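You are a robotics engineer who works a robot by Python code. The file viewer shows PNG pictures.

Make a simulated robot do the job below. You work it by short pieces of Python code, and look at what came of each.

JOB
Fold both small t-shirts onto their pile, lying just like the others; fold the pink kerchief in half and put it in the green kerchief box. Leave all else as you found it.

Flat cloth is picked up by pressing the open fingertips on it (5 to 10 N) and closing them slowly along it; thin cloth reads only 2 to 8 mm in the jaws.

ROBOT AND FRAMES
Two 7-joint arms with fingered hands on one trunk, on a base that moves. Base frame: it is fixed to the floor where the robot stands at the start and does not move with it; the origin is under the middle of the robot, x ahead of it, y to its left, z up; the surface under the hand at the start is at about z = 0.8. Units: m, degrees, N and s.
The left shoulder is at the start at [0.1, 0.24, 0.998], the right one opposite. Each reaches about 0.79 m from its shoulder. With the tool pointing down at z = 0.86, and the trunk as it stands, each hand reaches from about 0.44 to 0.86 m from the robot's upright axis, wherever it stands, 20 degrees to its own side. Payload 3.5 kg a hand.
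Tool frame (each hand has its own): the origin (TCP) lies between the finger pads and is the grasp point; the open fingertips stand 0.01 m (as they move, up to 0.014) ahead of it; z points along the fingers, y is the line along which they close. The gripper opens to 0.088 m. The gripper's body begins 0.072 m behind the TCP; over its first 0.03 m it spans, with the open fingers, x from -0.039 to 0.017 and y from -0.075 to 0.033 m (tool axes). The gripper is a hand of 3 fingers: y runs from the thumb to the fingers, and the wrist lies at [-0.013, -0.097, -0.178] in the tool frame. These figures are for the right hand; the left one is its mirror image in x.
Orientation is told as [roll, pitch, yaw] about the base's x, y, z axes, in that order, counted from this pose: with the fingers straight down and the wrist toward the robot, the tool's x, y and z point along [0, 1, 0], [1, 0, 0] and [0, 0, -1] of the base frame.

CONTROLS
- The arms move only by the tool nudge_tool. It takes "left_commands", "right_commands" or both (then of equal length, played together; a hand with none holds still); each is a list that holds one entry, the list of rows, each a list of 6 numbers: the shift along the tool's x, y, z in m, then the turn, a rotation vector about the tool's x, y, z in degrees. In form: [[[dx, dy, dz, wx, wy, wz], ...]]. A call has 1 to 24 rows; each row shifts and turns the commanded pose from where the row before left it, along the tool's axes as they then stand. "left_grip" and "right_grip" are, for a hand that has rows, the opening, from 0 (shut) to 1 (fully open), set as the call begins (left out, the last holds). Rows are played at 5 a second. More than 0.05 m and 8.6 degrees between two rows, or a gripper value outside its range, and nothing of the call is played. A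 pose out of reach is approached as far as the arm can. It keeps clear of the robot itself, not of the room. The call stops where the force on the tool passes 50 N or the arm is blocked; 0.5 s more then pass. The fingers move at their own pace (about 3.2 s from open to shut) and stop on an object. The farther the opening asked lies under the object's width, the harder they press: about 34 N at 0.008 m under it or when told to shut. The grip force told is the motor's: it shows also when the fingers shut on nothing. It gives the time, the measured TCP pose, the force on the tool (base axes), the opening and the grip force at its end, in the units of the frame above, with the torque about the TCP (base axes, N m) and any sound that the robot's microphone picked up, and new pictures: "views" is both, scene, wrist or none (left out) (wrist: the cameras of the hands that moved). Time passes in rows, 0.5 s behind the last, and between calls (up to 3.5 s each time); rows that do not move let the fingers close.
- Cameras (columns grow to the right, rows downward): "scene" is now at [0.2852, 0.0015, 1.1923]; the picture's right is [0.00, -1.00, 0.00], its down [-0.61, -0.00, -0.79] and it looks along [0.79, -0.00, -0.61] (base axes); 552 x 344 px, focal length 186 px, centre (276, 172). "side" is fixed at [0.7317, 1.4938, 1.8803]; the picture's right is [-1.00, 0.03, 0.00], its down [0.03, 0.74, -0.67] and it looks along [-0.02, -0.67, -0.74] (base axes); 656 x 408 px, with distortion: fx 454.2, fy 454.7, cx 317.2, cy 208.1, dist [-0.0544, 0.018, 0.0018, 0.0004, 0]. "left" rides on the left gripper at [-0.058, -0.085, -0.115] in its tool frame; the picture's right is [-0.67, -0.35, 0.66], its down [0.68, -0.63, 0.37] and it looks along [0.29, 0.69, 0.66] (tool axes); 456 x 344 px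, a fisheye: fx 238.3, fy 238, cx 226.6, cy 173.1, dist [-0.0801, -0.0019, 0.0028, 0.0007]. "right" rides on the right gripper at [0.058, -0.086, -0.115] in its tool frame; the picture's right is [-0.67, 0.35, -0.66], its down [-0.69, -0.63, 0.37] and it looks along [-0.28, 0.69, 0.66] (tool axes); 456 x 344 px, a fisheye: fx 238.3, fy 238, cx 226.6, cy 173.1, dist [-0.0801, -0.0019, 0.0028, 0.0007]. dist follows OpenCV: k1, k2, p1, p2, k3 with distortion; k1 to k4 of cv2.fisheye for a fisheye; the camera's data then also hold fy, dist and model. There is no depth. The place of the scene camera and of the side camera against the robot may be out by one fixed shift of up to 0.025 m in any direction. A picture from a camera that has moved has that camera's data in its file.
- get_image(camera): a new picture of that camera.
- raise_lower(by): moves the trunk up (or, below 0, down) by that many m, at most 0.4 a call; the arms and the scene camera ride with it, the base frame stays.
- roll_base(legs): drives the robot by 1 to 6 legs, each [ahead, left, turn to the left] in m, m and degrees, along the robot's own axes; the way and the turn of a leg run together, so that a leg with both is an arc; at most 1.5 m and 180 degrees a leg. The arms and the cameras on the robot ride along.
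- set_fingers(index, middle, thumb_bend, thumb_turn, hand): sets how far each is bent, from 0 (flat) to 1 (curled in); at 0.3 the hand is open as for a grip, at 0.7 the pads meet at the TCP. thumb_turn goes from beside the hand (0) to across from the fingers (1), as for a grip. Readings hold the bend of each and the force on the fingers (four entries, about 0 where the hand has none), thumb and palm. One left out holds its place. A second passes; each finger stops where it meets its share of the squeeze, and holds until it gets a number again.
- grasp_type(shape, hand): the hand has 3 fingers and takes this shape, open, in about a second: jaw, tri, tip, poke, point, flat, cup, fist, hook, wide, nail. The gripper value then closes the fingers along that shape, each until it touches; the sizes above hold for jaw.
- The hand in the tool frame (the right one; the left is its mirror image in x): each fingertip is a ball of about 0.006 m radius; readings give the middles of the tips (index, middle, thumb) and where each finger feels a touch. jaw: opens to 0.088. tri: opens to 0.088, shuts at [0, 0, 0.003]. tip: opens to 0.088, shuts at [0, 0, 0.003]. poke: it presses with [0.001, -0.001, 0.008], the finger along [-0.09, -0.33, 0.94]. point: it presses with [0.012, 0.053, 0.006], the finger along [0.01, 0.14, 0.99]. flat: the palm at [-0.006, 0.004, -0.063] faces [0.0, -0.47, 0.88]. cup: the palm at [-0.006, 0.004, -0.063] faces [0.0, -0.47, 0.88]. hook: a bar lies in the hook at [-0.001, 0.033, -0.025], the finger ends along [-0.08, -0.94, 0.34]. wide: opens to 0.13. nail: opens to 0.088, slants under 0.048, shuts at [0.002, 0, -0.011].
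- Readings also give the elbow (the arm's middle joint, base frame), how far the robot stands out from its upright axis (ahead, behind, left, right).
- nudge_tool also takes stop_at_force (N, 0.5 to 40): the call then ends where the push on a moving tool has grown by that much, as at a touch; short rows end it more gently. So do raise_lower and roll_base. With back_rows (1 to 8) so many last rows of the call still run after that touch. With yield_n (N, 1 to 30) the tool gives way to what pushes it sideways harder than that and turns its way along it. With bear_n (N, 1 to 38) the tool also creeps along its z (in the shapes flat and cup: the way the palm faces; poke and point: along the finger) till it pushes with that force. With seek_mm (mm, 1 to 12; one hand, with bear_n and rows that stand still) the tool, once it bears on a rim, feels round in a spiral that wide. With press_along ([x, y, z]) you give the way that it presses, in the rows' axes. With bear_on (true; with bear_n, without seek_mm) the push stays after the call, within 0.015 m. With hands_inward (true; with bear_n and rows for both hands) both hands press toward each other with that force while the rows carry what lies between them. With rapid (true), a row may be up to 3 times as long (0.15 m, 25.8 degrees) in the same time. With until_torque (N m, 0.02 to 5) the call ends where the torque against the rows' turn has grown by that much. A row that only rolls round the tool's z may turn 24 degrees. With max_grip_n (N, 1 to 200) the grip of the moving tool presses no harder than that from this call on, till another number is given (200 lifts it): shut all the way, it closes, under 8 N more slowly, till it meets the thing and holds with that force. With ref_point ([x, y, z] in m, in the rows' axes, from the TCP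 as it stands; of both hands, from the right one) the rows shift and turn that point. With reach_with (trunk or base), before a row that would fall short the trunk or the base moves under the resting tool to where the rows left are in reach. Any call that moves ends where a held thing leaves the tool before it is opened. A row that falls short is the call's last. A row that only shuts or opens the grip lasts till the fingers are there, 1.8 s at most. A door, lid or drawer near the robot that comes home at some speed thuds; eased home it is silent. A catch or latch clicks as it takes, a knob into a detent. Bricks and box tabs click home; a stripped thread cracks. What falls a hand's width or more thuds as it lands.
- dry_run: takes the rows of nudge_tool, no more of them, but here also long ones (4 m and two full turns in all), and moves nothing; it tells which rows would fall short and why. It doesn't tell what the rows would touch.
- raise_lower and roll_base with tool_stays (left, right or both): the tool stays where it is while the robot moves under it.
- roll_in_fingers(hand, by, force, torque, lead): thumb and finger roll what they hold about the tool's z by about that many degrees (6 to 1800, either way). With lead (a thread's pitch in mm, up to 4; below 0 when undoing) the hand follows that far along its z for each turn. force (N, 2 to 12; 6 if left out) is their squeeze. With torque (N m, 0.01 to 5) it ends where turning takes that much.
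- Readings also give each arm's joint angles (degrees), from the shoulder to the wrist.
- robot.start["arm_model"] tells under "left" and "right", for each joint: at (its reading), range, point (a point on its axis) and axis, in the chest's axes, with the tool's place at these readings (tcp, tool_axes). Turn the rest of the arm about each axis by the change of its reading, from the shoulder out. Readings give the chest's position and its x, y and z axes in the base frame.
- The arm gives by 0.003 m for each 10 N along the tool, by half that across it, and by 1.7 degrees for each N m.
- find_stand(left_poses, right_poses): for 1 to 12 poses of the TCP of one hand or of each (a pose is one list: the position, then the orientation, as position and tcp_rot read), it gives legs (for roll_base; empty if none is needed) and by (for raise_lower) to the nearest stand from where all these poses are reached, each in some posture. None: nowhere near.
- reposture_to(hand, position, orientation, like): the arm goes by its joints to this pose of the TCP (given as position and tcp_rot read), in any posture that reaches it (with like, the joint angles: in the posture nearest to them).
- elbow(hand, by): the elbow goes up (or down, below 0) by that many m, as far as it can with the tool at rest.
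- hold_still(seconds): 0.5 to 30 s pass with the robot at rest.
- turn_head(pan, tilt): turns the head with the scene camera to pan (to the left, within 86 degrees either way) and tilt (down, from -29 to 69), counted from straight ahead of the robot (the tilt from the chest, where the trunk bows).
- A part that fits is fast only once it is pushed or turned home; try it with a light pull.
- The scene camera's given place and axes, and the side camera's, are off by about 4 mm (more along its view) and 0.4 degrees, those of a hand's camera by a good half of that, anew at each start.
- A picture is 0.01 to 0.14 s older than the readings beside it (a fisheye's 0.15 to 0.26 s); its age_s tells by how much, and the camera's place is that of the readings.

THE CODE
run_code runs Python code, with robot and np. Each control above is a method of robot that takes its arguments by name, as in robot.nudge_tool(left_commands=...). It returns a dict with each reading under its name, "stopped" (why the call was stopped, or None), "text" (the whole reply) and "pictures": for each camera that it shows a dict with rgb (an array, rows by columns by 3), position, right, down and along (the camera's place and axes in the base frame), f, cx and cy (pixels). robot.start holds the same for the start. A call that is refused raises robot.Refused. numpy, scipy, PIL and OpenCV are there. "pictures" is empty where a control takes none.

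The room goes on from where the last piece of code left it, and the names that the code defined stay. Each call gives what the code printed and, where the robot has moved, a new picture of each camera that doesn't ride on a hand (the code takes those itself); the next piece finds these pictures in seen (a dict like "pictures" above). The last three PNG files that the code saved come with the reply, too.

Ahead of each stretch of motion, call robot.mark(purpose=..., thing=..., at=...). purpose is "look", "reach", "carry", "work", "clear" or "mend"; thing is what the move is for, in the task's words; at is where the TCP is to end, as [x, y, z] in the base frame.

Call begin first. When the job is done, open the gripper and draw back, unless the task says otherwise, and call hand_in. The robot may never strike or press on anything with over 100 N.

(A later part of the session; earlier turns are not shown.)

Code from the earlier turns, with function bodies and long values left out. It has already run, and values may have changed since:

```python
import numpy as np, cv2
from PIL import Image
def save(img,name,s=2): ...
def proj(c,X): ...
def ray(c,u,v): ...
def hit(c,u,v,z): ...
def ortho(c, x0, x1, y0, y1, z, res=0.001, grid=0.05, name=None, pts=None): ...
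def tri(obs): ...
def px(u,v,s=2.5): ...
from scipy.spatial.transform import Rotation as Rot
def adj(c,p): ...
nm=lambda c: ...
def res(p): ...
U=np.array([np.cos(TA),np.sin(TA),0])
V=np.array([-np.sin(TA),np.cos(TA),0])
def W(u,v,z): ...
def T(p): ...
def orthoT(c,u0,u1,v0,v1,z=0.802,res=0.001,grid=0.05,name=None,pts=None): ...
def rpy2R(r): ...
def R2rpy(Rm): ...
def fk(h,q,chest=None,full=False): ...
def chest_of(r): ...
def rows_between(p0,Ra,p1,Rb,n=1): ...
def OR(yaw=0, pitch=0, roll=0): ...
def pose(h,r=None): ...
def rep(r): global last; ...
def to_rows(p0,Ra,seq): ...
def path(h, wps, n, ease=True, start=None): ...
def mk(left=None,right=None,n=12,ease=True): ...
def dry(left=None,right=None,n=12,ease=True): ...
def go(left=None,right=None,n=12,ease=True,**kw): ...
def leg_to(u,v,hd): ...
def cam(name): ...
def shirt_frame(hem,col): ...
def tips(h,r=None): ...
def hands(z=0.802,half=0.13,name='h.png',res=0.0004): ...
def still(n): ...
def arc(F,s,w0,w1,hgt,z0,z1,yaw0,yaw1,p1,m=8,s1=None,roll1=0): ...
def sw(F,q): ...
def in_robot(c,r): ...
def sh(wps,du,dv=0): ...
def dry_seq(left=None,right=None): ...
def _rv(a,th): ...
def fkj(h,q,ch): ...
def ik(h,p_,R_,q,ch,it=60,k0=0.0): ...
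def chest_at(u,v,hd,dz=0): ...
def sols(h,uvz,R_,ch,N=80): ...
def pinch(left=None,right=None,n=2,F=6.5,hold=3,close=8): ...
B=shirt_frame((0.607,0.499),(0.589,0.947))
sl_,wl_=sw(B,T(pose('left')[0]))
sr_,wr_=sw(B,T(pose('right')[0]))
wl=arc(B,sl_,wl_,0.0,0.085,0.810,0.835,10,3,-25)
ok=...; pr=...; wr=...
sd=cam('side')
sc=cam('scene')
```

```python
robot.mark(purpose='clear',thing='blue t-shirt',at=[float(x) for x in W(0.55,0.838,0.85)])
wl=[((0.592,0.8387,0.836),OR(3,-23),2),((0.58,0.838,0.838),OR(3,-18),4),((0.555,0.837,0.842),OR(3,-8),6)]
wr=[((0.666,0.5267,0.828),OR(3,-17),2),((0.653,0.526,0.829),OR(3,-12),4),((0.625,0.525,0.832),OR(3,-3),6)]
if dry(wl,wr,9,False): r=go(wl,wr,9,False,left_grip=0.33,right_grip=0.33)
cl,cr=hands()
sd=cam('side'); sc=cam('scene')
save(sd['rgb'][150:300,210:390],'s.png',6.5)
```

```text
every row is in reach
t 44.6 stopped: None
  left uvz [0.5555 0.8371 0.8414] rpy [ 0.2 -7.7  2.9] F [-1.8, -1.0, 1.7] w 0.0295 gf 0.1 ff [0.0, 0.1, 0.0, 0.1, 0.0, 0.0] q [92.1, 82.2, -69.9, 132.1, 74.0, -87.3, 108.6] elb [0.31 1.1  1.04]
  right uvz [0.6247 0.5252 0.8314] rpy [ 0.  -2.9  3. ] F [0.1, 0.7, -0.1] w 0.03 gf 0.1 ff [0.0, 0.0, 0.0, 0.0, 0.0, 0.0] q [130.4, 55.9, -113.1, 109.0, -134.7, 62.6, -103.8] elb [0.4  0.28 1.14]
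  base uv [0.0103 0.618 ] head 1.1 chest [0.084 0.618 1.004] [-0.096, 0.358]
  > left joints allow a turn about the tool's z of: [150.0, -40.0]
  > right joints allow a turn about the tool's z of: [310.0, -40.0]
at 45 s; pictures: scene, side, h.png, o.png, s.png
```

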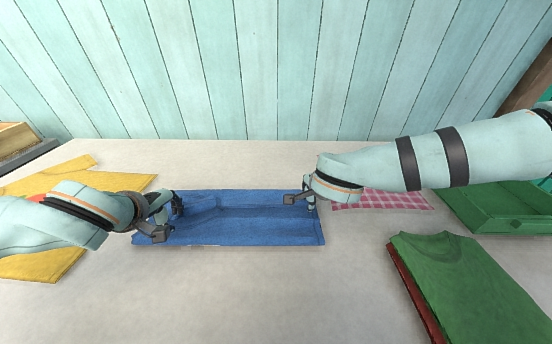

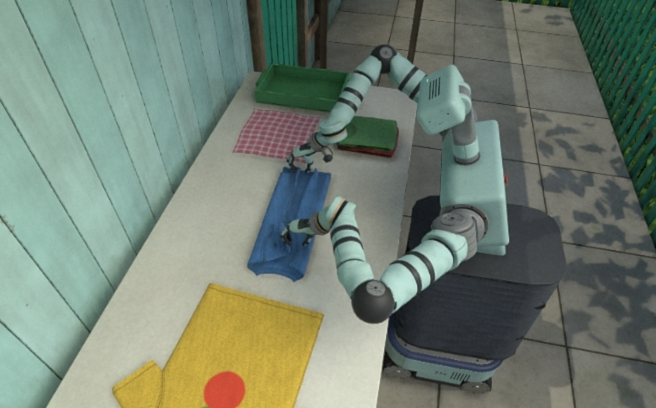

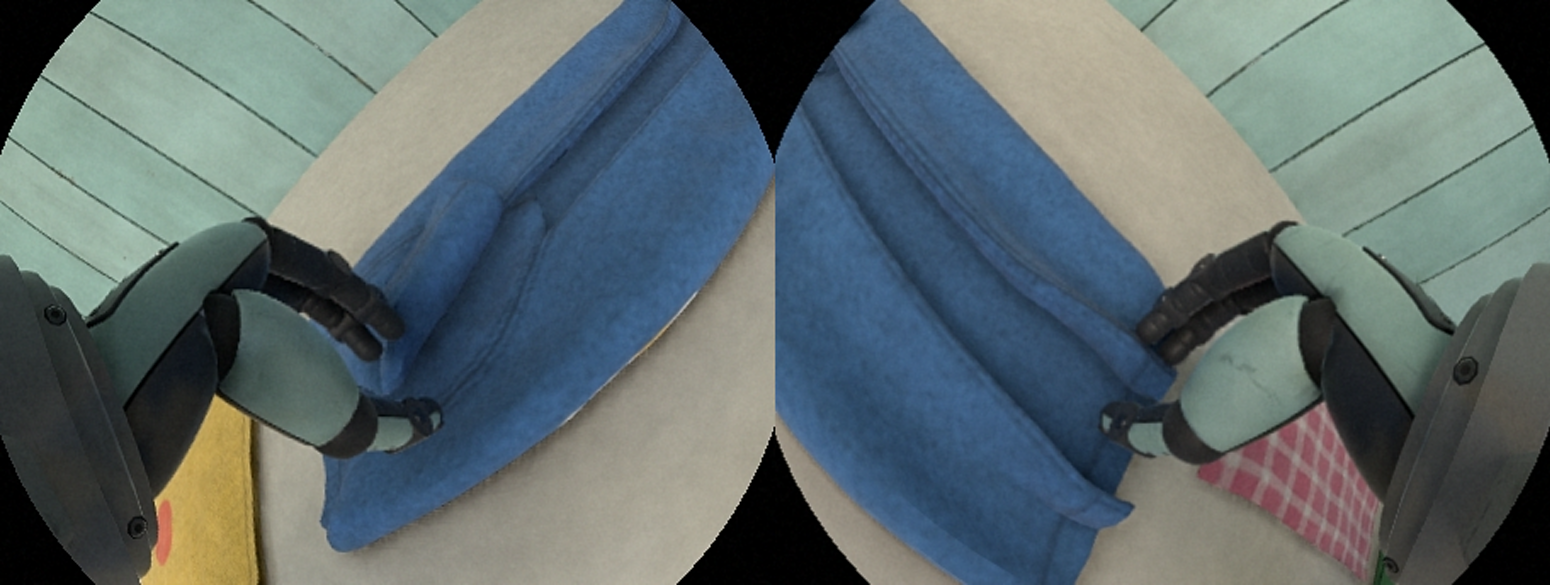

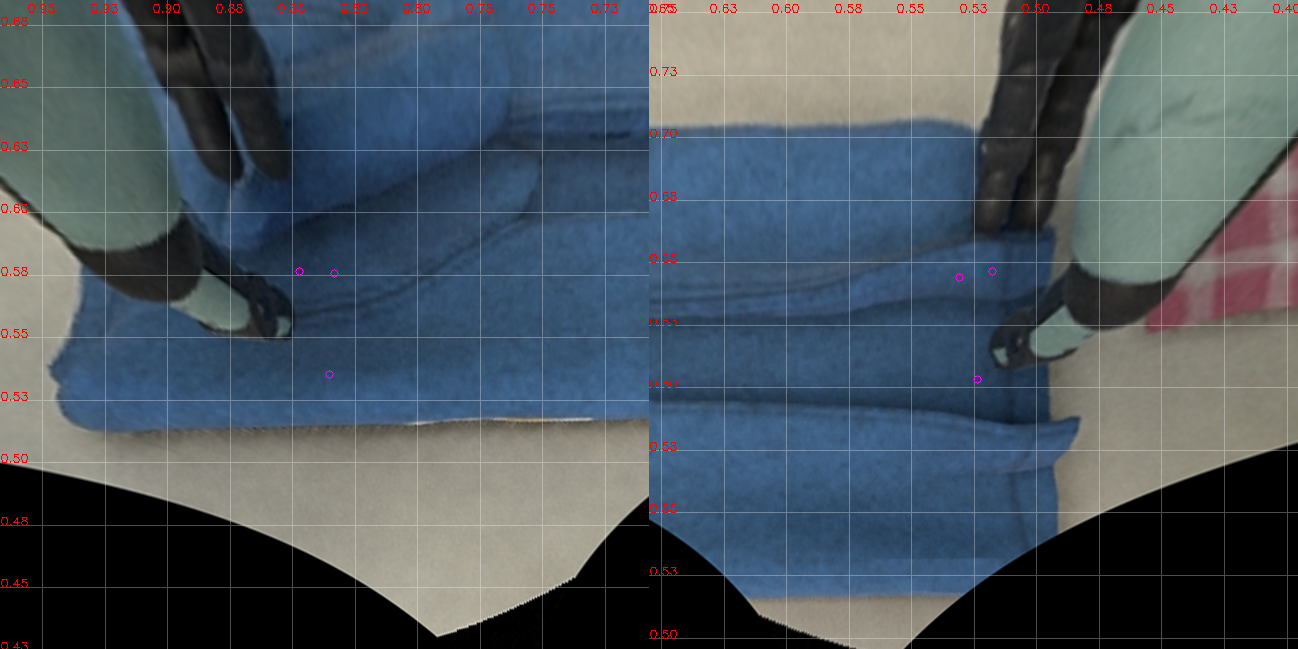

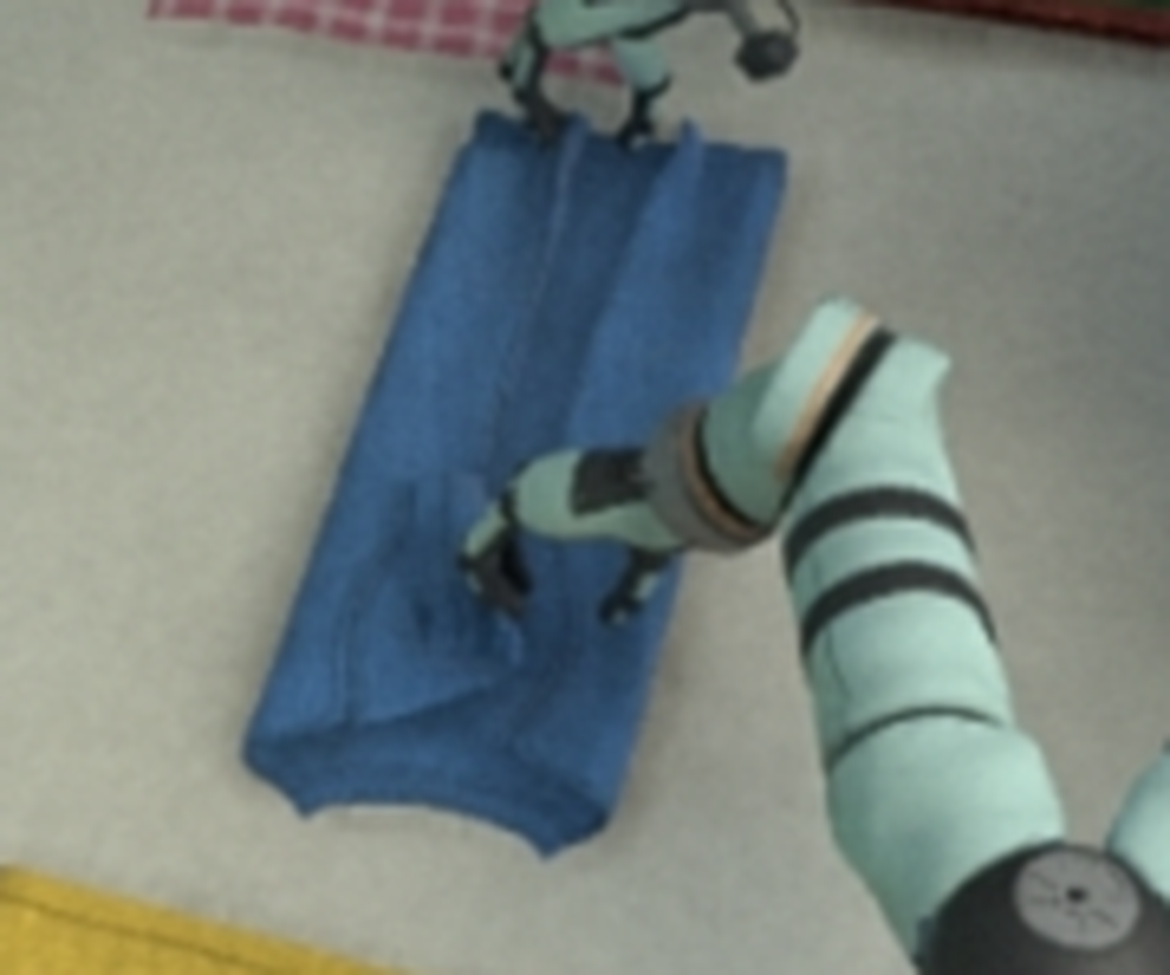

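```python
def LEAN(R_,toward_v=0,toward_u=0):
    # lean the wrist toward +v / +u by so many degrees
    return Rot.from_rotvec(np.radians(-toward_v*U+toward_u*V)).as_matrix()@R_
for yl,yr,ln,lnr in[(-85,38,25,15),(-80,35,25,8),(-75,30,25,0)]:
    Lq=[((0.52,0.836,0.834),OR(3)),((0.56,0.78,0.89),OR(-25)),((0.65,0.60,0.88),OR(-70)),((0.672,0.525,0.81),OR(yl)),((0.67,0.6,0.93),LEAN(OR(yl),ln/3)),((0.66,0.75,0.96),LEAN(OR(yl),ln*.6)),((0.655,0.92,0.85),LEAN(OR(yl),ln)),((0.665,0.85,0.9),OR(-95)),((0.665,0.73,0.81),OR(-100)),((0.665,0.73,1.05),OR(-100))]
    Rq=[((0.61,0.525,0.86),OR(3)),((0.56,0.52,0.87),OR(20)),((0.545,0.52,0.85),OR(yr)),((0.545,0.52,0.81),OR(yr)),((0.543,0.595,0.93),LEAN(OR(yr),lnr/3)),((0.533,0.745,0.96),LEAN(OR(yr),lnr*.6)),((0.528,0.915,0.85),LEAN(OR(yr),lnr)),((0.535,0.8,0.9),OR(-15)),((0.538,0.725,0.81),OR(-60)),((0.538,0.725,1.05),OR(-60))]
    print(yl,yr,ln,lnr); dry_seq(Lq,Rq)
```

```text
-85 38 25 15
left hand would fall short: row 10 (row 10: the arm would meet the other arm; short by 0.072 m and 0.0 degrees; no clear posture reaches the last pose from here; it does with the base 0.1 m ahead and 0.0 to the left; it does with the tool turned by [10.0, -28.0, 0.0] degrees about the base axes; with reach_with the robot looks for a place from which the rows are in reach)
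right hand would fall short: row 7, 8, 10 (row 7: the arm would meet the robot's body; short by 0.091 m and 2.0 degrees; no clear posture reaches the last pose from here; it does with the base 0.071 m ahead and 0.071 to the left; it does with the tool turned by [13.0, -7.0, 0.0] degrees about the base axes; with reach_with the robot looks for a place from which the rows are in reach)
-80 35 25 8
left hand would fall short: row 10 (row 10: the arm would meet the other arm; short by 0.072 m and 0.0 degrees; no clear posture reaches the last pose from here; it does with the base 0.1 m ahead and 0.0 to the left; it does with the tool turned by [10.0, -28.0, 0.0] degrees about the base axes; with reach_with the robot looks for a place from which the rows are in reach)
right hand would fall short: row 7, 8, 10 (row 7: the arm would meet the robot's body; short by 0.07 m and 1.0 degrees; no clear posture reaches the last pose from here; it does with the base 0.071 m ahead and 0.071 to the left; it does with the tool turned by [13.0, -8.0, 0.0] degrees about the base axes; with reach_with the robot looks for a place from which the rows are in reach)
-75 30 25 0
left hand would fall short: row 10 (row 10: the arm would meet the other arm; short by 0.072 m and 0.0 degrees; no clear posture reaches the last pose from here; it does with the base 0.1 m ahead and 0.0 to the left; it does with the tool turned by [10.0, -28.0, 0.0] degrees about the base axes; with reach_with the robot looks for a place from which the rows are in reach)
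right hand would fall short: row 7, 8, 10 (row 7: the arm would meet the robot's body; short by 0.041 m and 0.0 degrees; no clear posture reaches the last pose from here; it does with the base 0.071 m ahead and 0.071 to the left; it does with the tool turned by [13.0, -7.0, 0.0] degrees about the base axes; with reach_with the robot looks for a place from which the rows are in reach)
at 45 s; pictures: scene, side
```

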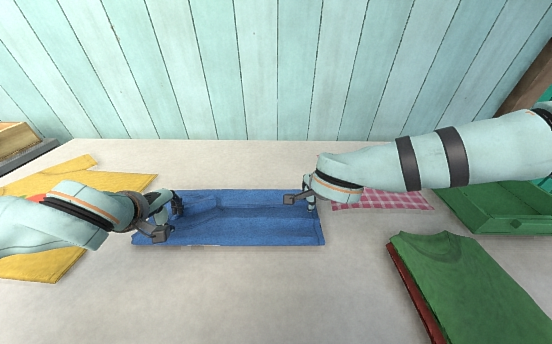

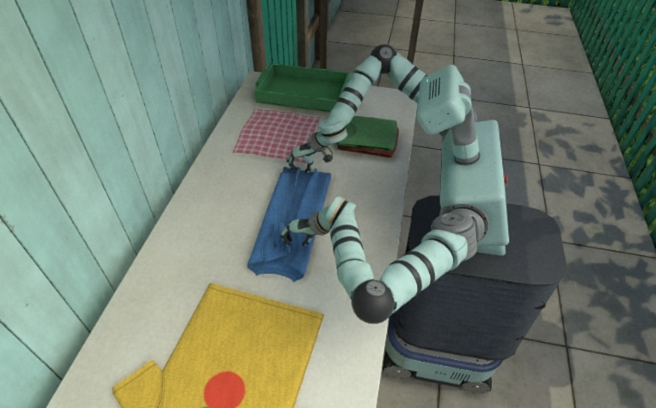

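```python
for yl,yr,ln,lnr,dv,ypl,ypr in[(-85,38,28,28,0.15,-100,-60),(-85,38,28,28,0.15,-100,-45),(-85,38,25,20,0.13,-95,-35)]:
    Lq=[((0.52,0.836,0.834),OR(3)),((0.56,0.78,0.89),OR(-25)),((0.65,0.60,0.88),OR(-70)),((0.672,0.525,0.81),OR(yl)),((0.67,0.62,0.94),LEAN(OR(yl),ln/3))]+sh([((0.66,0.78,0.94),LEAN(OR(yl),ln/3)),((0.655,0.92,0.85),LEAN(OR(yl),ln)),((0.665,0.85,0.9),OR(-95)),((0.665,0.73,0.81),OR(ypl)),((0.665,0.73,0.93),OR(ypl)),((0.62,0.78,1.08),OR(ypl+45))],0,-dv)
    Rq=[((0.61,0.525,0.86),OR(3)),((0.56,0.52,0.87),OR(20)),((0.545,0.52,0.85),OR(yr)),((0.545,0.52,0.81),OR(yr)),((0.543,0.615,0.94),LEAN(OR(yr),lnr/3))]+sh([((0.533,0.775,0.94),LEAN(OR(yr),lnr/3)),((0.528,0.915,0.85),LEAN(OR(yr),lnr)),((0.535,0.8,0.9),OR(-15)),((0.538,0.725,0.81),OR(ypr)),((0.538,0.725,0.93),OR(ypr)),((0.53,0.69,1.08),OR(ypr+45))],0,-dv)
    print(yl,yr,ln,lnr); dry_seq(Lq,Rq)
```

```text
-85 38 28 28
every row is in reach
-85 38 28 28
every row is in reach
-85 38 25 20
every row is in reach
at 45 s; pictures: scene, side
```

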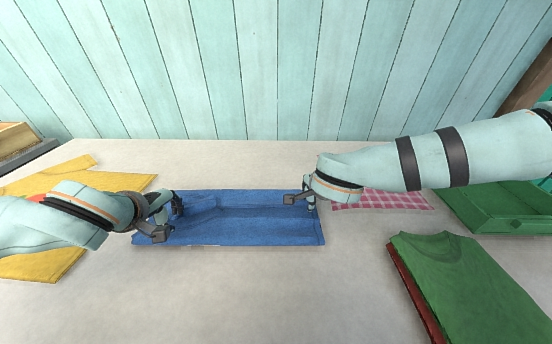

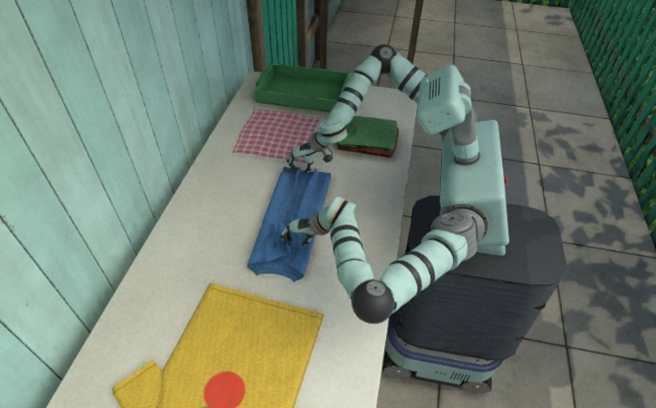

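```python
wl=[((0.535,0.835,0.834),OR(3,-2),2),((0.512,0.831,0.833),OR(3,0),4),((0.50,0.825,0.86),OR(-3,0),6),((0.53,0.77,0.90),OR(-22),9)]
wr=[((0.615,0.525,0.845),OR(4),2),((0.60,0.523,0.865),OR(10),4),((0.565,0.52,0.868),OR(24),6),((0.546,0.518,0.85),OR(38),9)]
if dry(wl,wr,11,False):
    robot.mark(purpose='reach',thing='blue t-shirt, hem',at=[float(x) for x in W(0.546,0.518,0.81)])
    r=go(wl,wr,11,False,left_grip=0.3,right_grip=0.3)
cl,cr=hands()
sd=cam('side'); sc=cam('scene')
save(sd['rgb'][150:300,210:390],'s.png',6.5)
```

```text
every row is in reach
t 47.2 stopped: None
  left uvz [0.5301 0.7686 0.9005] rpy [  0.1   0.2 -22.2] F [-1.0, -0.4, 0.3] w 0.0223 gf 0.1 ff [0.0, 0.1, 0.1, 0.1, 0.1, 0.1] q [102.2, 78.3, -65.3, 127.5, 97.5, -81.4, 79.0] elb [0.33 1.08 1.07]
  right uvz [0.5468 0.5179 0.8502] rpy [ 0.1 -0.4 38. ] F [-0.3, 0.8, 1.5] w 0.0278 gf 0.0 ff [0.1, 0.0, 0.0, 0.0, 0.0, 0.0] q [131.4, 71.4, -111.4, 122.6, -117.8, 43.1, -138.1] elb [0.36 0.21 1.14]
  base uv [0.0103 0.618 ] head 1.1 chest [0.084 0.618 1.005] [-0.096, 0.358]
  > left joints allow a turn about the tool's z of: [100.0, -110.0]
  > right joints allow a turn about the tool's z of: [340.0, -10.0]
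at 47 s; pictures: scene, side, h.png, o.png, s.png
```

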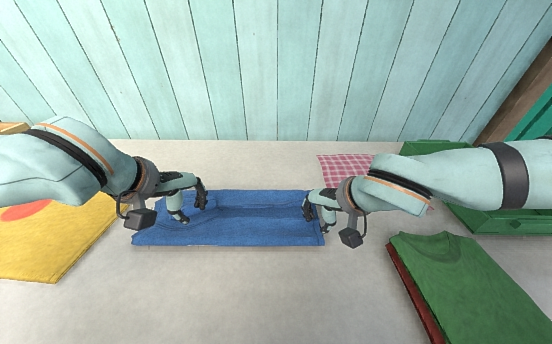

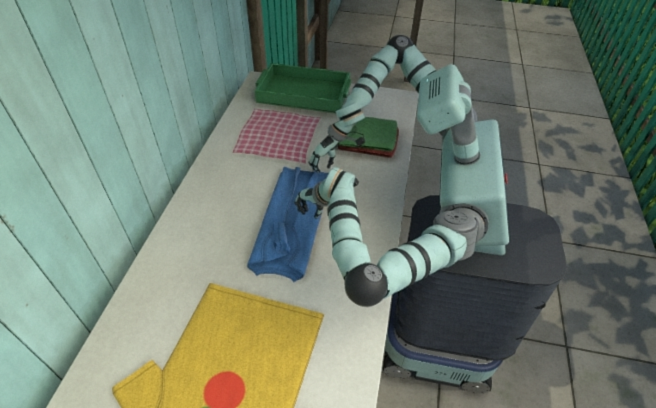

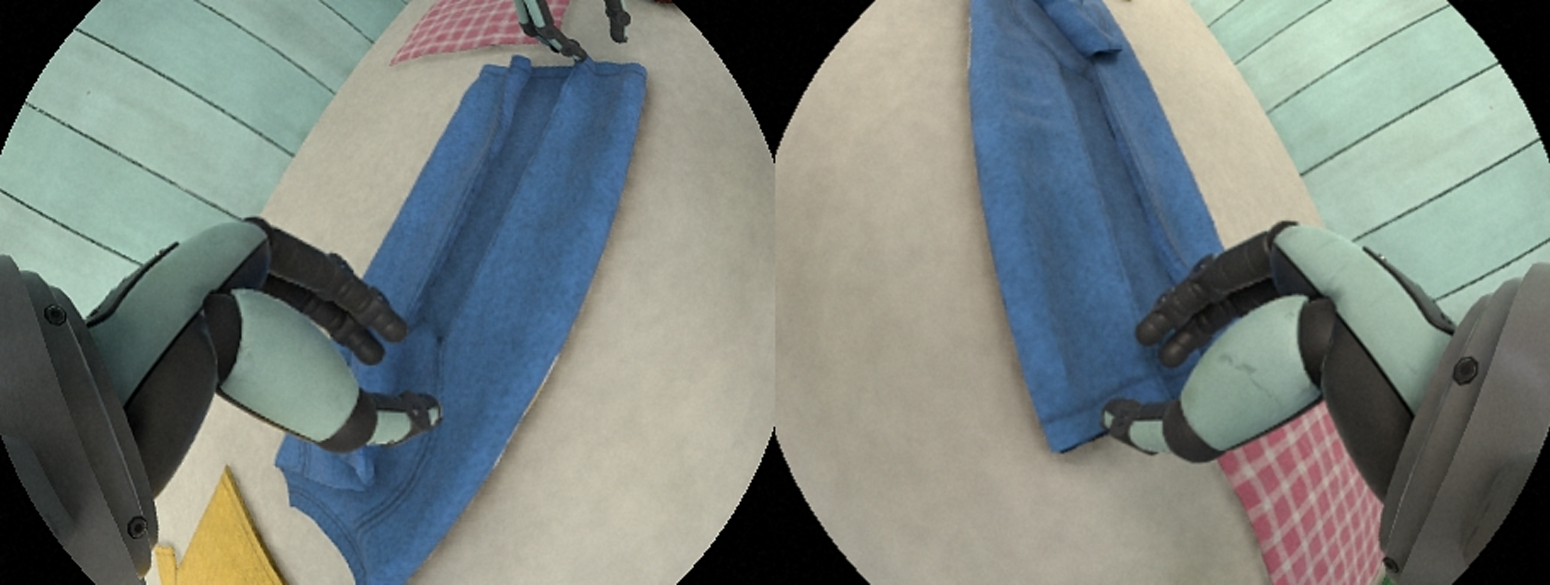

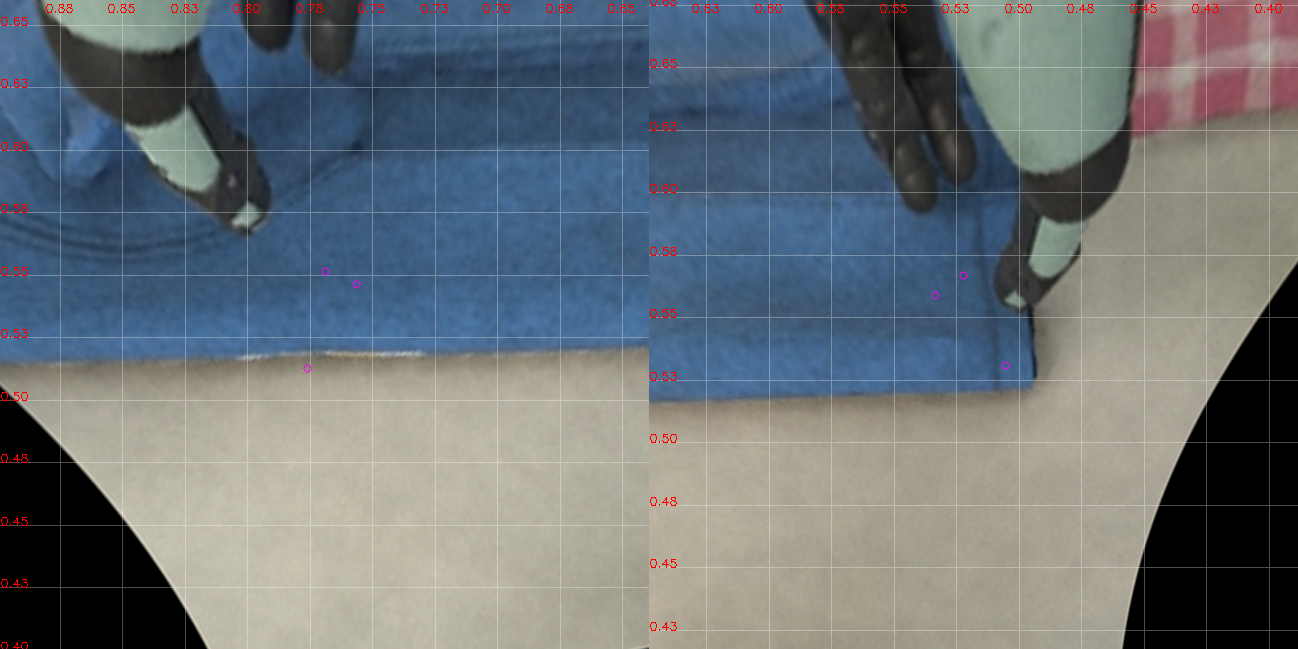

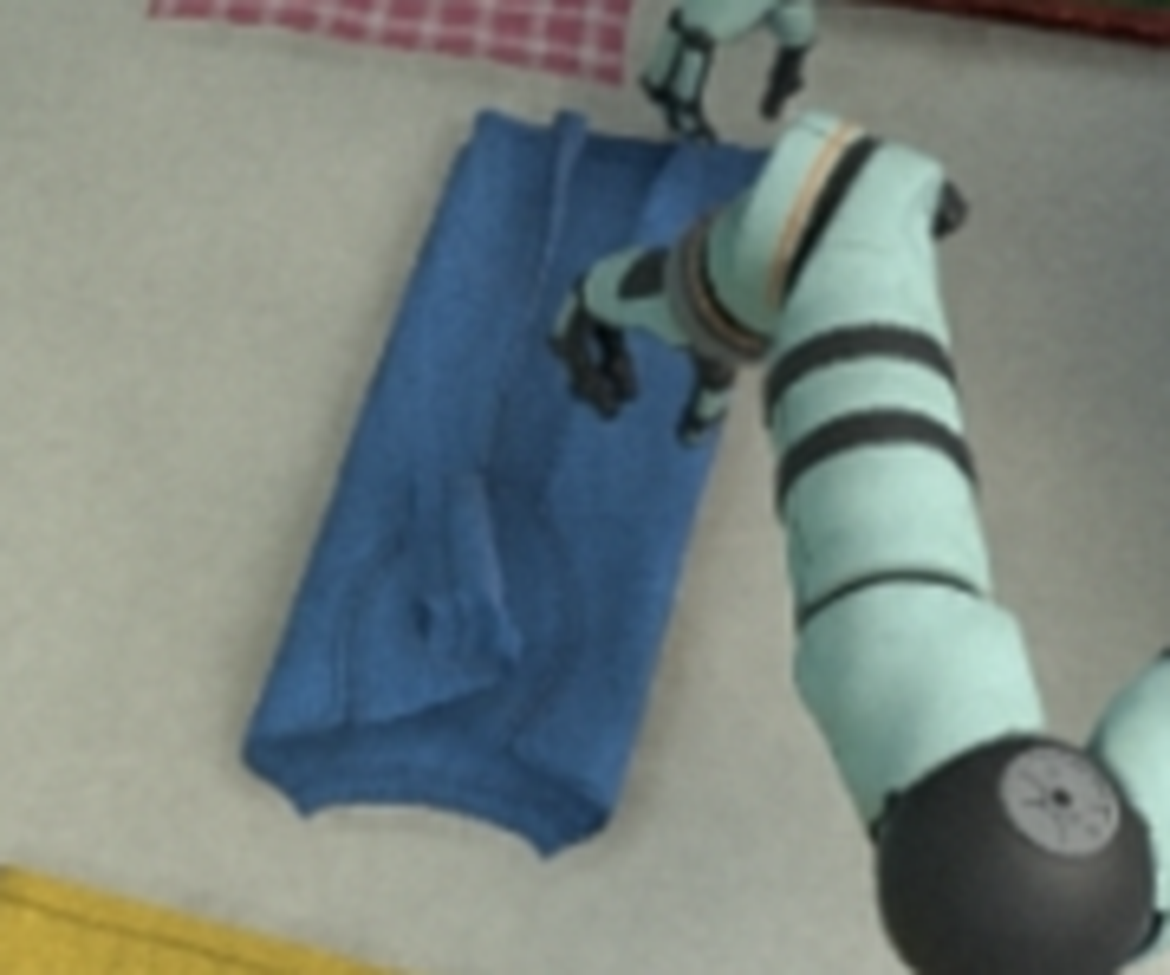

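```python
wl=[((0.62,0.63,0.895),OR(-62)),((0.676,0.527,0.845),OR(-86))]
wr=[((0.547,0.519,0.84),OR(38))]
if dry(wl,wr,11):
    r=go(wl,wr,11,left_grip=0.34)
cl,cr=hands(z=0.808,half=0.1,res=0.0003)
```

```text
every row is in reach
t 49.9 stopped: None
  left uvz [0.6787 0.5262 0.8464] rpy [  0.2  -0.3 -85.8] F [-2.2, -0.2, 0.2] w 0.0266 gf 0.0 ff [0.0, 0.0, 0.0, 0.1, 0.1, 0.0] q [108.7, 11.0, -52.8, 26.9, 123.6, -86.2, -28.0] elb [0.43 0.77 1.  ]
  right uvz [0.5467 0.5183 0.8393] rpy [-0.1  0.4 38. ] F [0.0, 1.0, 0.0] w 0.0278 gf 0.1 ff [0.1, 0.1, 0.0, 0.0, 0.1, 0.0] q [130.2, 70.3, -111.6, 122.3, -119.5, 43.1, -136.8] elb [0.36 0.21 1.14]
  base uv [0.0103 0.618 ] head 1.1 chest [0.085 0.617 1.005] [-0.096, 0.358]
  > left joints allow a turn about the tool's z of: [0.0, -110.0]
  > right joints allow a turn about the tool's z of: [140.0, -10.0]
at 50 s; pictures: scene, side, h.png, o.png
```

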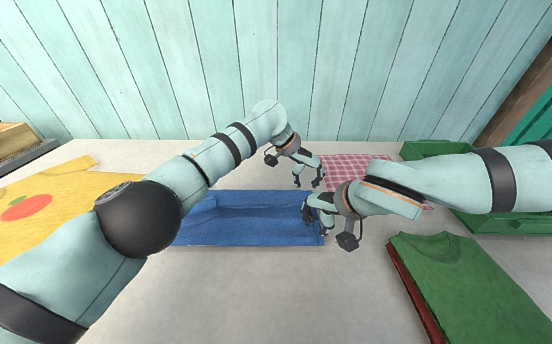

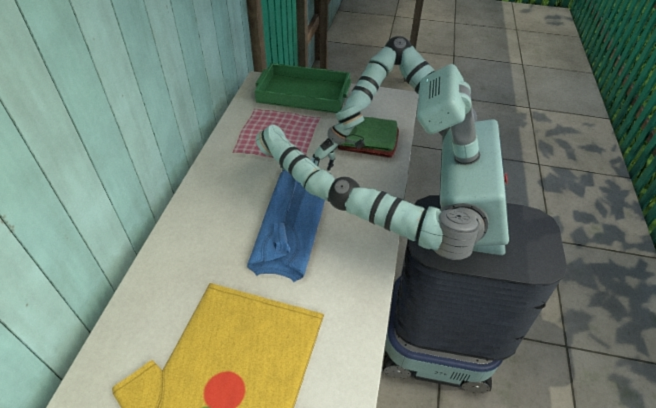

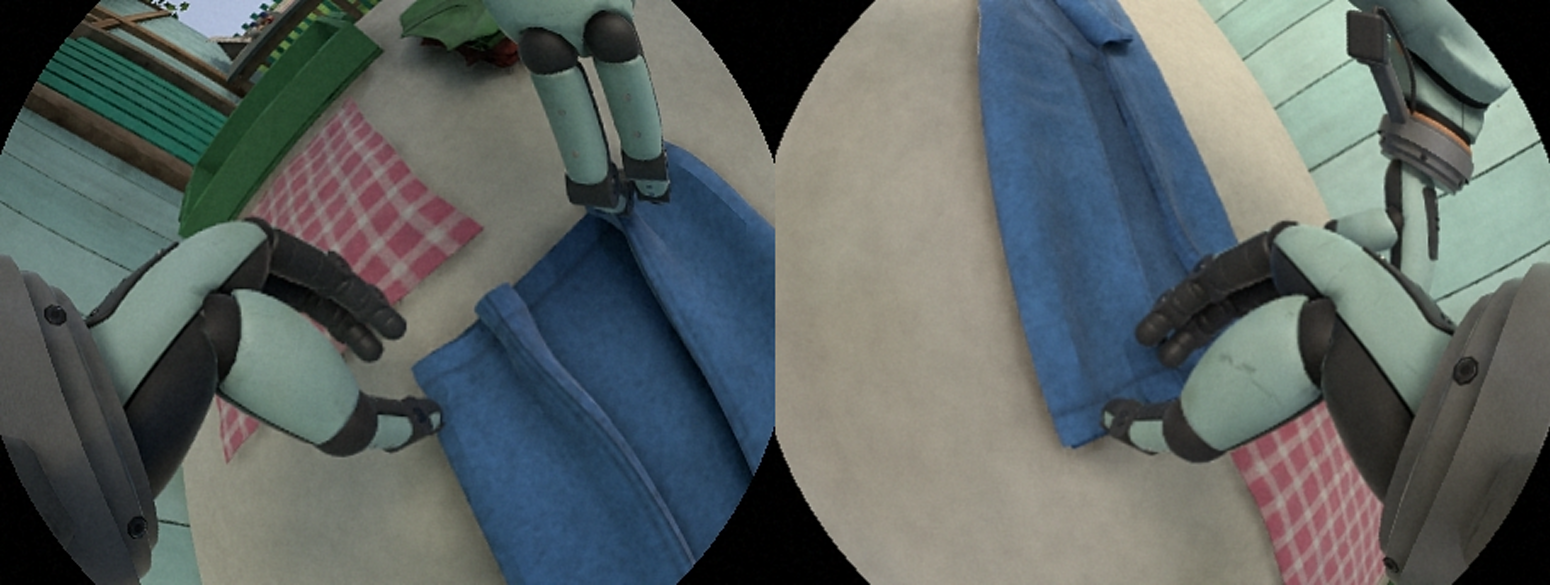

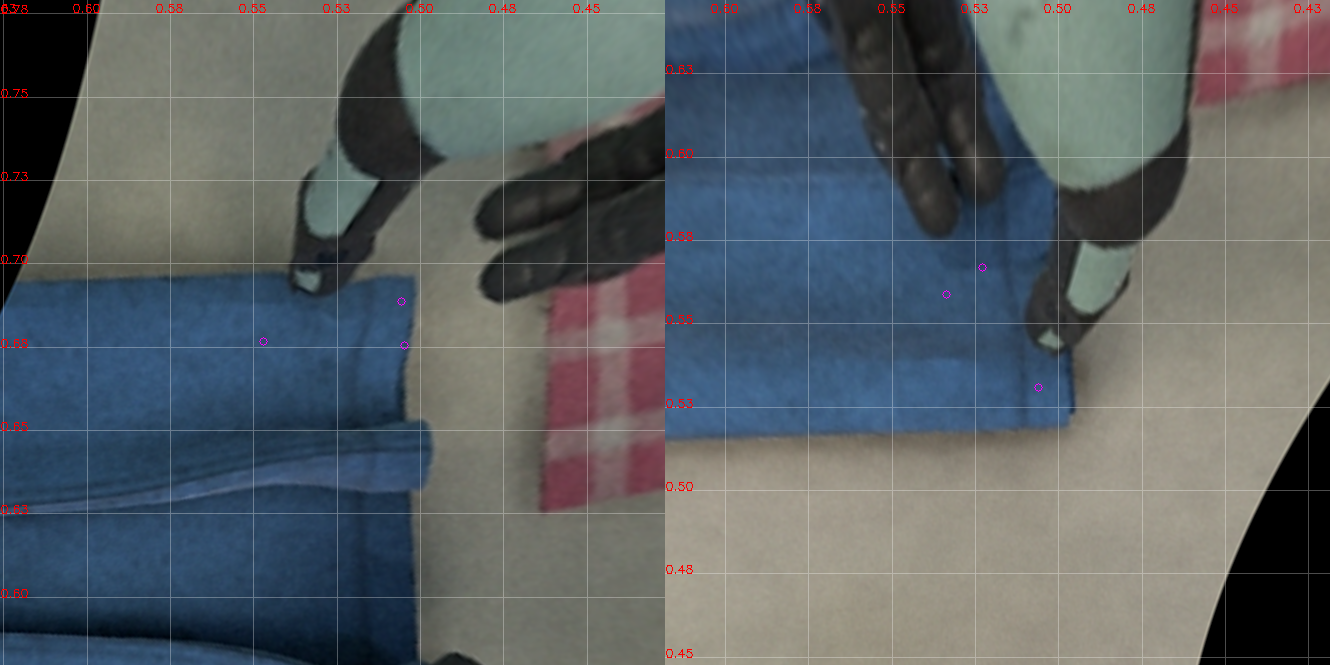

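```python
def pinch(left=None,right=None,n=4,F=6.5,hold=3,close=7,**k2):
    kw=mk(left,right,n)
    for k in kw: kw[k][0]+=still(hold)[0]
    r=robot.nudge_tool(**kw,bear_n=F); rep(r)
    hs=[k.split('_')[0] for k in kw]
    if r['stopped']: return r
    if min(r[h+'_force'][2] for h in hs)<4:
        r=rep(robot.nudge_tool(**{h+'_commands':still(3) for h in hs},bear_n=F))
    for h in hs: print(h,'tips',T(tips(h)).round(4).tolist())
    kw={}
    for h in hs: kw[h+'_commands']=still(close); kw[h+'_grip']=0
    return rep(robot.nudge_tool(**kw,bear_n=F,**k2))
r=go([((0.673,0.534,0.823),OR(-86))],[((0.546,0.519,0.823),OR(38))],3)
r=pinch([((0.673,0.534,0.814),OR(-86))],[((0.546,0.519,0.814),OR(38))],1,hold=4)
cl,cr=hands(z=0.808,half=0.1,res=0.0003)
sd=cam('side'); orthoT(sd,0.45,0.8,0.45,1.0,res=0.0005,name='s.png');
```

```text
t 51.7 stopped: None
  left uvz [0.6717 0.5356 0.8236] rpy [  0.3  -0.1 -86.3] F [-1.6, -1.6, 1.2] w 0.0266 gf 0.1 ff [0.0, 0.1, 0.1, 0.1, 0.0, 0.0] q [103.8, 14.9, -53.8, 37.0, 121.1, -83.8, -25.5] elb [0.44 0.8  0.98]
  right uvz [0.546  0.5198 0.8225] rpy [-0.1  0.3 38. ] F [-1.9, -0.5, 1.8] w 0.0278 gf 0.2 ff [0.0, 0.0, 0.0, 0.1, 0.0, 0.0] q [127.6, 69.2, -111.5, 122.4, -123.9, 42.6, -133.5] elb [0.37 0.21 1.13]
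  base uv [0.0103 0.618 ] head 1.1 chest [0.085 0.617 1.005] [-0.096, 0.358]
  > left joints allow a turn about the tool's z of: [0.0, -120.0]
  > right joints allow a turn about the tool's z of: [140.0, -10.0]
t 53.2 stopped: None
  left uvz [0.6728 0.534  0.812 ] rpy [ -0.2  -0.1 -85.8] F [0.0, -0.4, 1.8] w 0.0285 gf 0.0 ff [0.0, 0.0, 0.1, 0.0, 0.0, 0.0] q [103.4, 13.3, -53.5, 33.9, 120.7, -83.2, -27.3] elb [0.43 0.79 0.98]
  right uvz [0.5461 0.5193 0.8142] rpy [ 0.1 -0.3 38. ] F [-1.7, 0.6, 2.4] w 0.0249 gf 0.1 ff [0.1, 0.0, 0.0, 0.1, 0.0, 0.0] q [125.8, 69.2, -111.2, 122.5, -126.9, 41.9, -131.3] elb [0.37 0.21 1.12]
  base uv [0.0103 0.618 ] head 1.1 chest [0.084 0.617 1.005] [-0.096, 0.358]
  > left joints allow a turn about the tool's z of: [0.0, -120.0]
  > right joints allow a turn about the tool's z of: [140.0, -10.0]
t 54.3 stopped: None
  left uvz [0.6723 0.5335 0.8102] rpy [ -0.2  -0.2 -85.8] F [0.8, -0.5, 4.5] w 0.0255 gf 3.1 ff [0.0, 0.0, 0.0, 0.0, 0.0, 0.0] q [103.2, 13.1, -53.4, 33.7, 120.6, -83.0, -27.5] elb [0.43 0.79 0.98]
  right uvz [0.5459 0.5192 0.8128] rpy [ 0.1 -0.4 38. ] F [-1.0, 0.6, 5.2] w 0.0283 gf 12.1 ff [0.0, 0.0, 0.1, 0.0, 0.1, 0.1] q [125.4, 69.1, -111.2, 122.5, -127.5, 41.8, -131.0] elb [0.37 0.21 1.12]
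  base uv [0.0103 0.618 ] head 1.1 chest [0.083 0.617 1.005] [-0.096, 0.358]
  > left joints allow a turn about the tool's z of: [0.0, -120.0]
  > right joints allow a turn about the tool's z of: [150.0, -10.0]
left tips [[0.6685, 0.5185, 0.8085], [0.6824, 0.5181, 0.808], [0.6702, 0.5458, 0.8098]]
right tips [[0.557, 0.5344, 0.8104], [0.5658, 0.523, 0.8098], [0.5312, 0.508, 0.8105]]
t 57.0 stopped: None
  left uvz [0.6718 0.5341 0.8106] rpy [ -0.2  -0.2 -85.9] F [-0.4, -1.7, 6.7] w 0.0063 gf 34.4 ff [0.0, 0.1, 0.0, 0.1, 0.0, 0.1] q [103.0, 13.4, -53.4, 34.3, 120.6, -83.0, -27.3] elb [0.43 0.79 0.98]
  right uvz [0.5461 0.5193 0.8122] rpy [ 0.1 -0.6 38. ] F [-0.1, 0.9, 6.2] w 0.0004 gf 34.0 ff [0.0, 0.0, 0.0, 0.1, 0.0, 0.0] q [125.2, 69.2, -111.0, 122.5, -127.8, 41.7, -130.8] elb [0.37 0.21 1.12]
  base uv [0.0103 0.618 ] head 1.1 chest [0.083 0.617 1.005] [-0.096, 0.358]
  > left joints allow a turn about the tool's z of: [0.0, -120.0]
  > right joints allow a turn about the tool's z of: [140.0, -10.0]
at 57 s; pictures: scene, side, h.png, o.png, s.png
```

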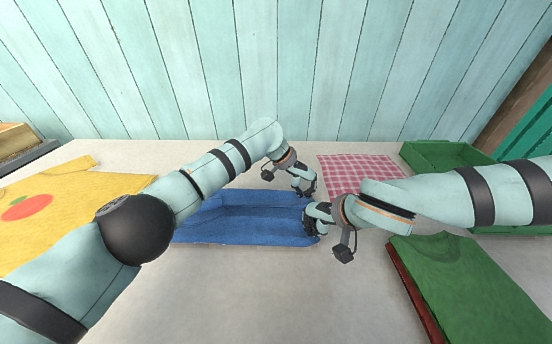

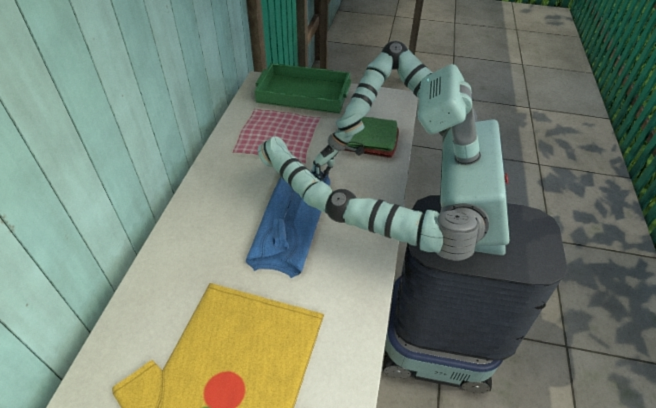

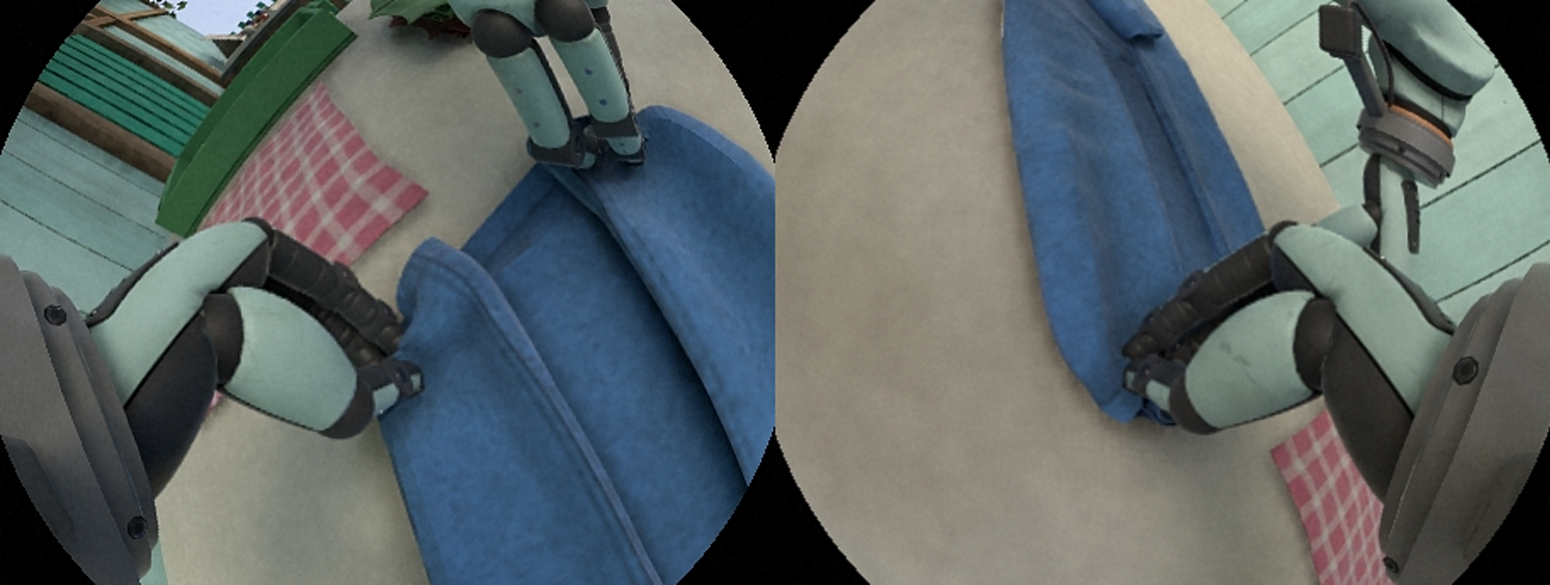

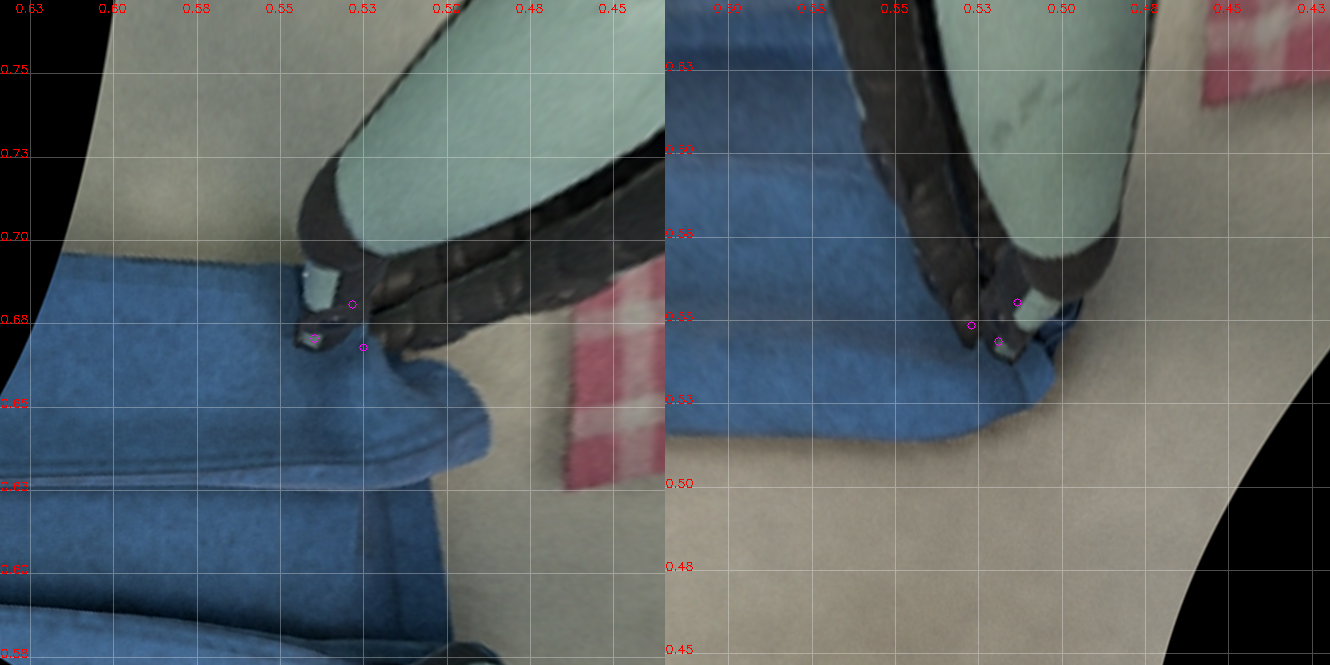

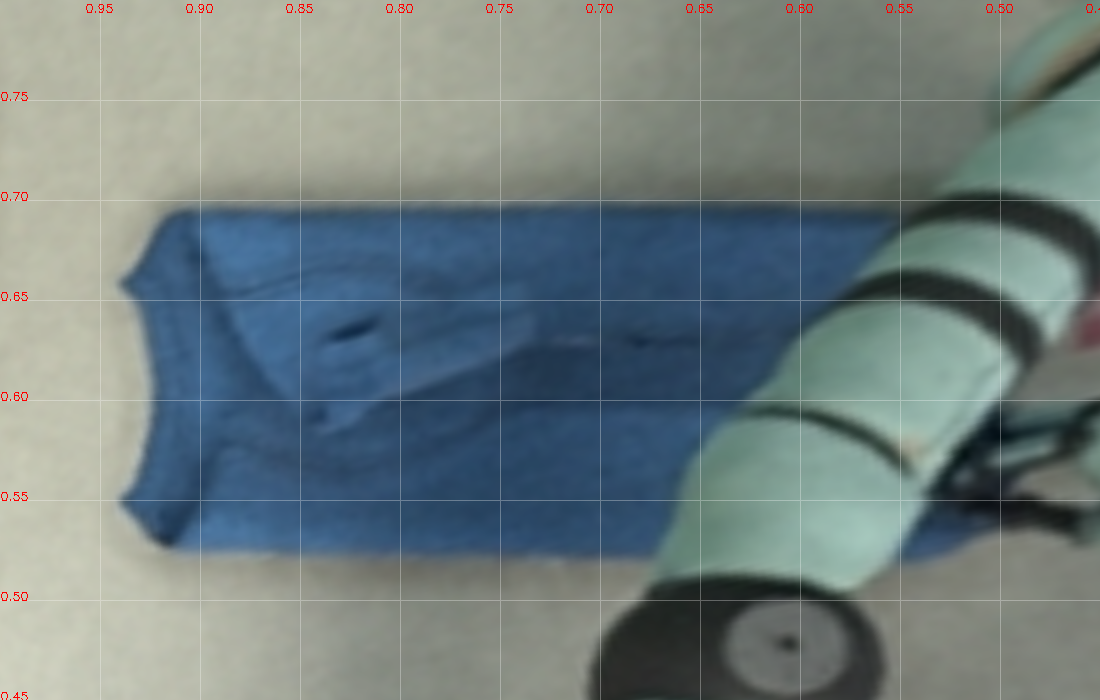

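```python
wl=[((0.672,0.548,0.87),LEAN(OR(-86),3)),((0.673,0.585,0.92),LEAN(OR(-86),7)),((0.673,0.632,0.945),LEAN(OR(-86),12))]
wr=[((0.546,0.533,0.875),LEAN(OR(38),3)),((0.546,0.574,0.93),LEAN(OR(38),7)),((0.546,0.628,0.957),LEAN(OR(38),12))]
if dry(wl,wr,9):
    robot.mark(purpose='work',thing='blue t-shirt, fold the hem up to the collar',at=[float(x) for x in W(0.675,0.872,0.848)])
    r=go(wl,wr,9)
cl,cr=hands(z=0.808,half=0.15,res=0.0005)
```

```text
every row is in reach
t 60.1 stopped: None
  left uvz [0.6736 0.6316 0.9426] rpy [ -0.6 -11.5 -85.7] F [-1.3, -0.1, 1.1] w 0.0 gf 33.9 ff [0.0, 0.1, 0.0, 0.2, 0.0, 0.0] q [102.1, 34.6, -43.7, 54.5, 134.0, -93.0, -18.7] elb [0.44 0.9  1.01]
  right uvz [0.5467 0.6284 0.9536] rpy [-9.4  7.6 37.3] F [-0.2, -0.3, -0.6] w 0.0003 gf 33.9 ff [0.0, 0.1, 0.0, 0.0, 0.0, 0.1] q [147.6, 47.7, -105.3, 103.3, -98.4, 65.8, -152.8] elb [0.37 0.34 1.21]
  base uv [0.0103 0.618 ] head 1.1 chest [0.085 0.618 1.004] [-0.096, 0.358]
  > left joints allow a turn about the tool's z of: [20.0, -160.0]
  > right joints allow a turn about the tool's z of: [100.0, -10.0]
at 60 s; pictures: scene, side, h.png, o.png
```

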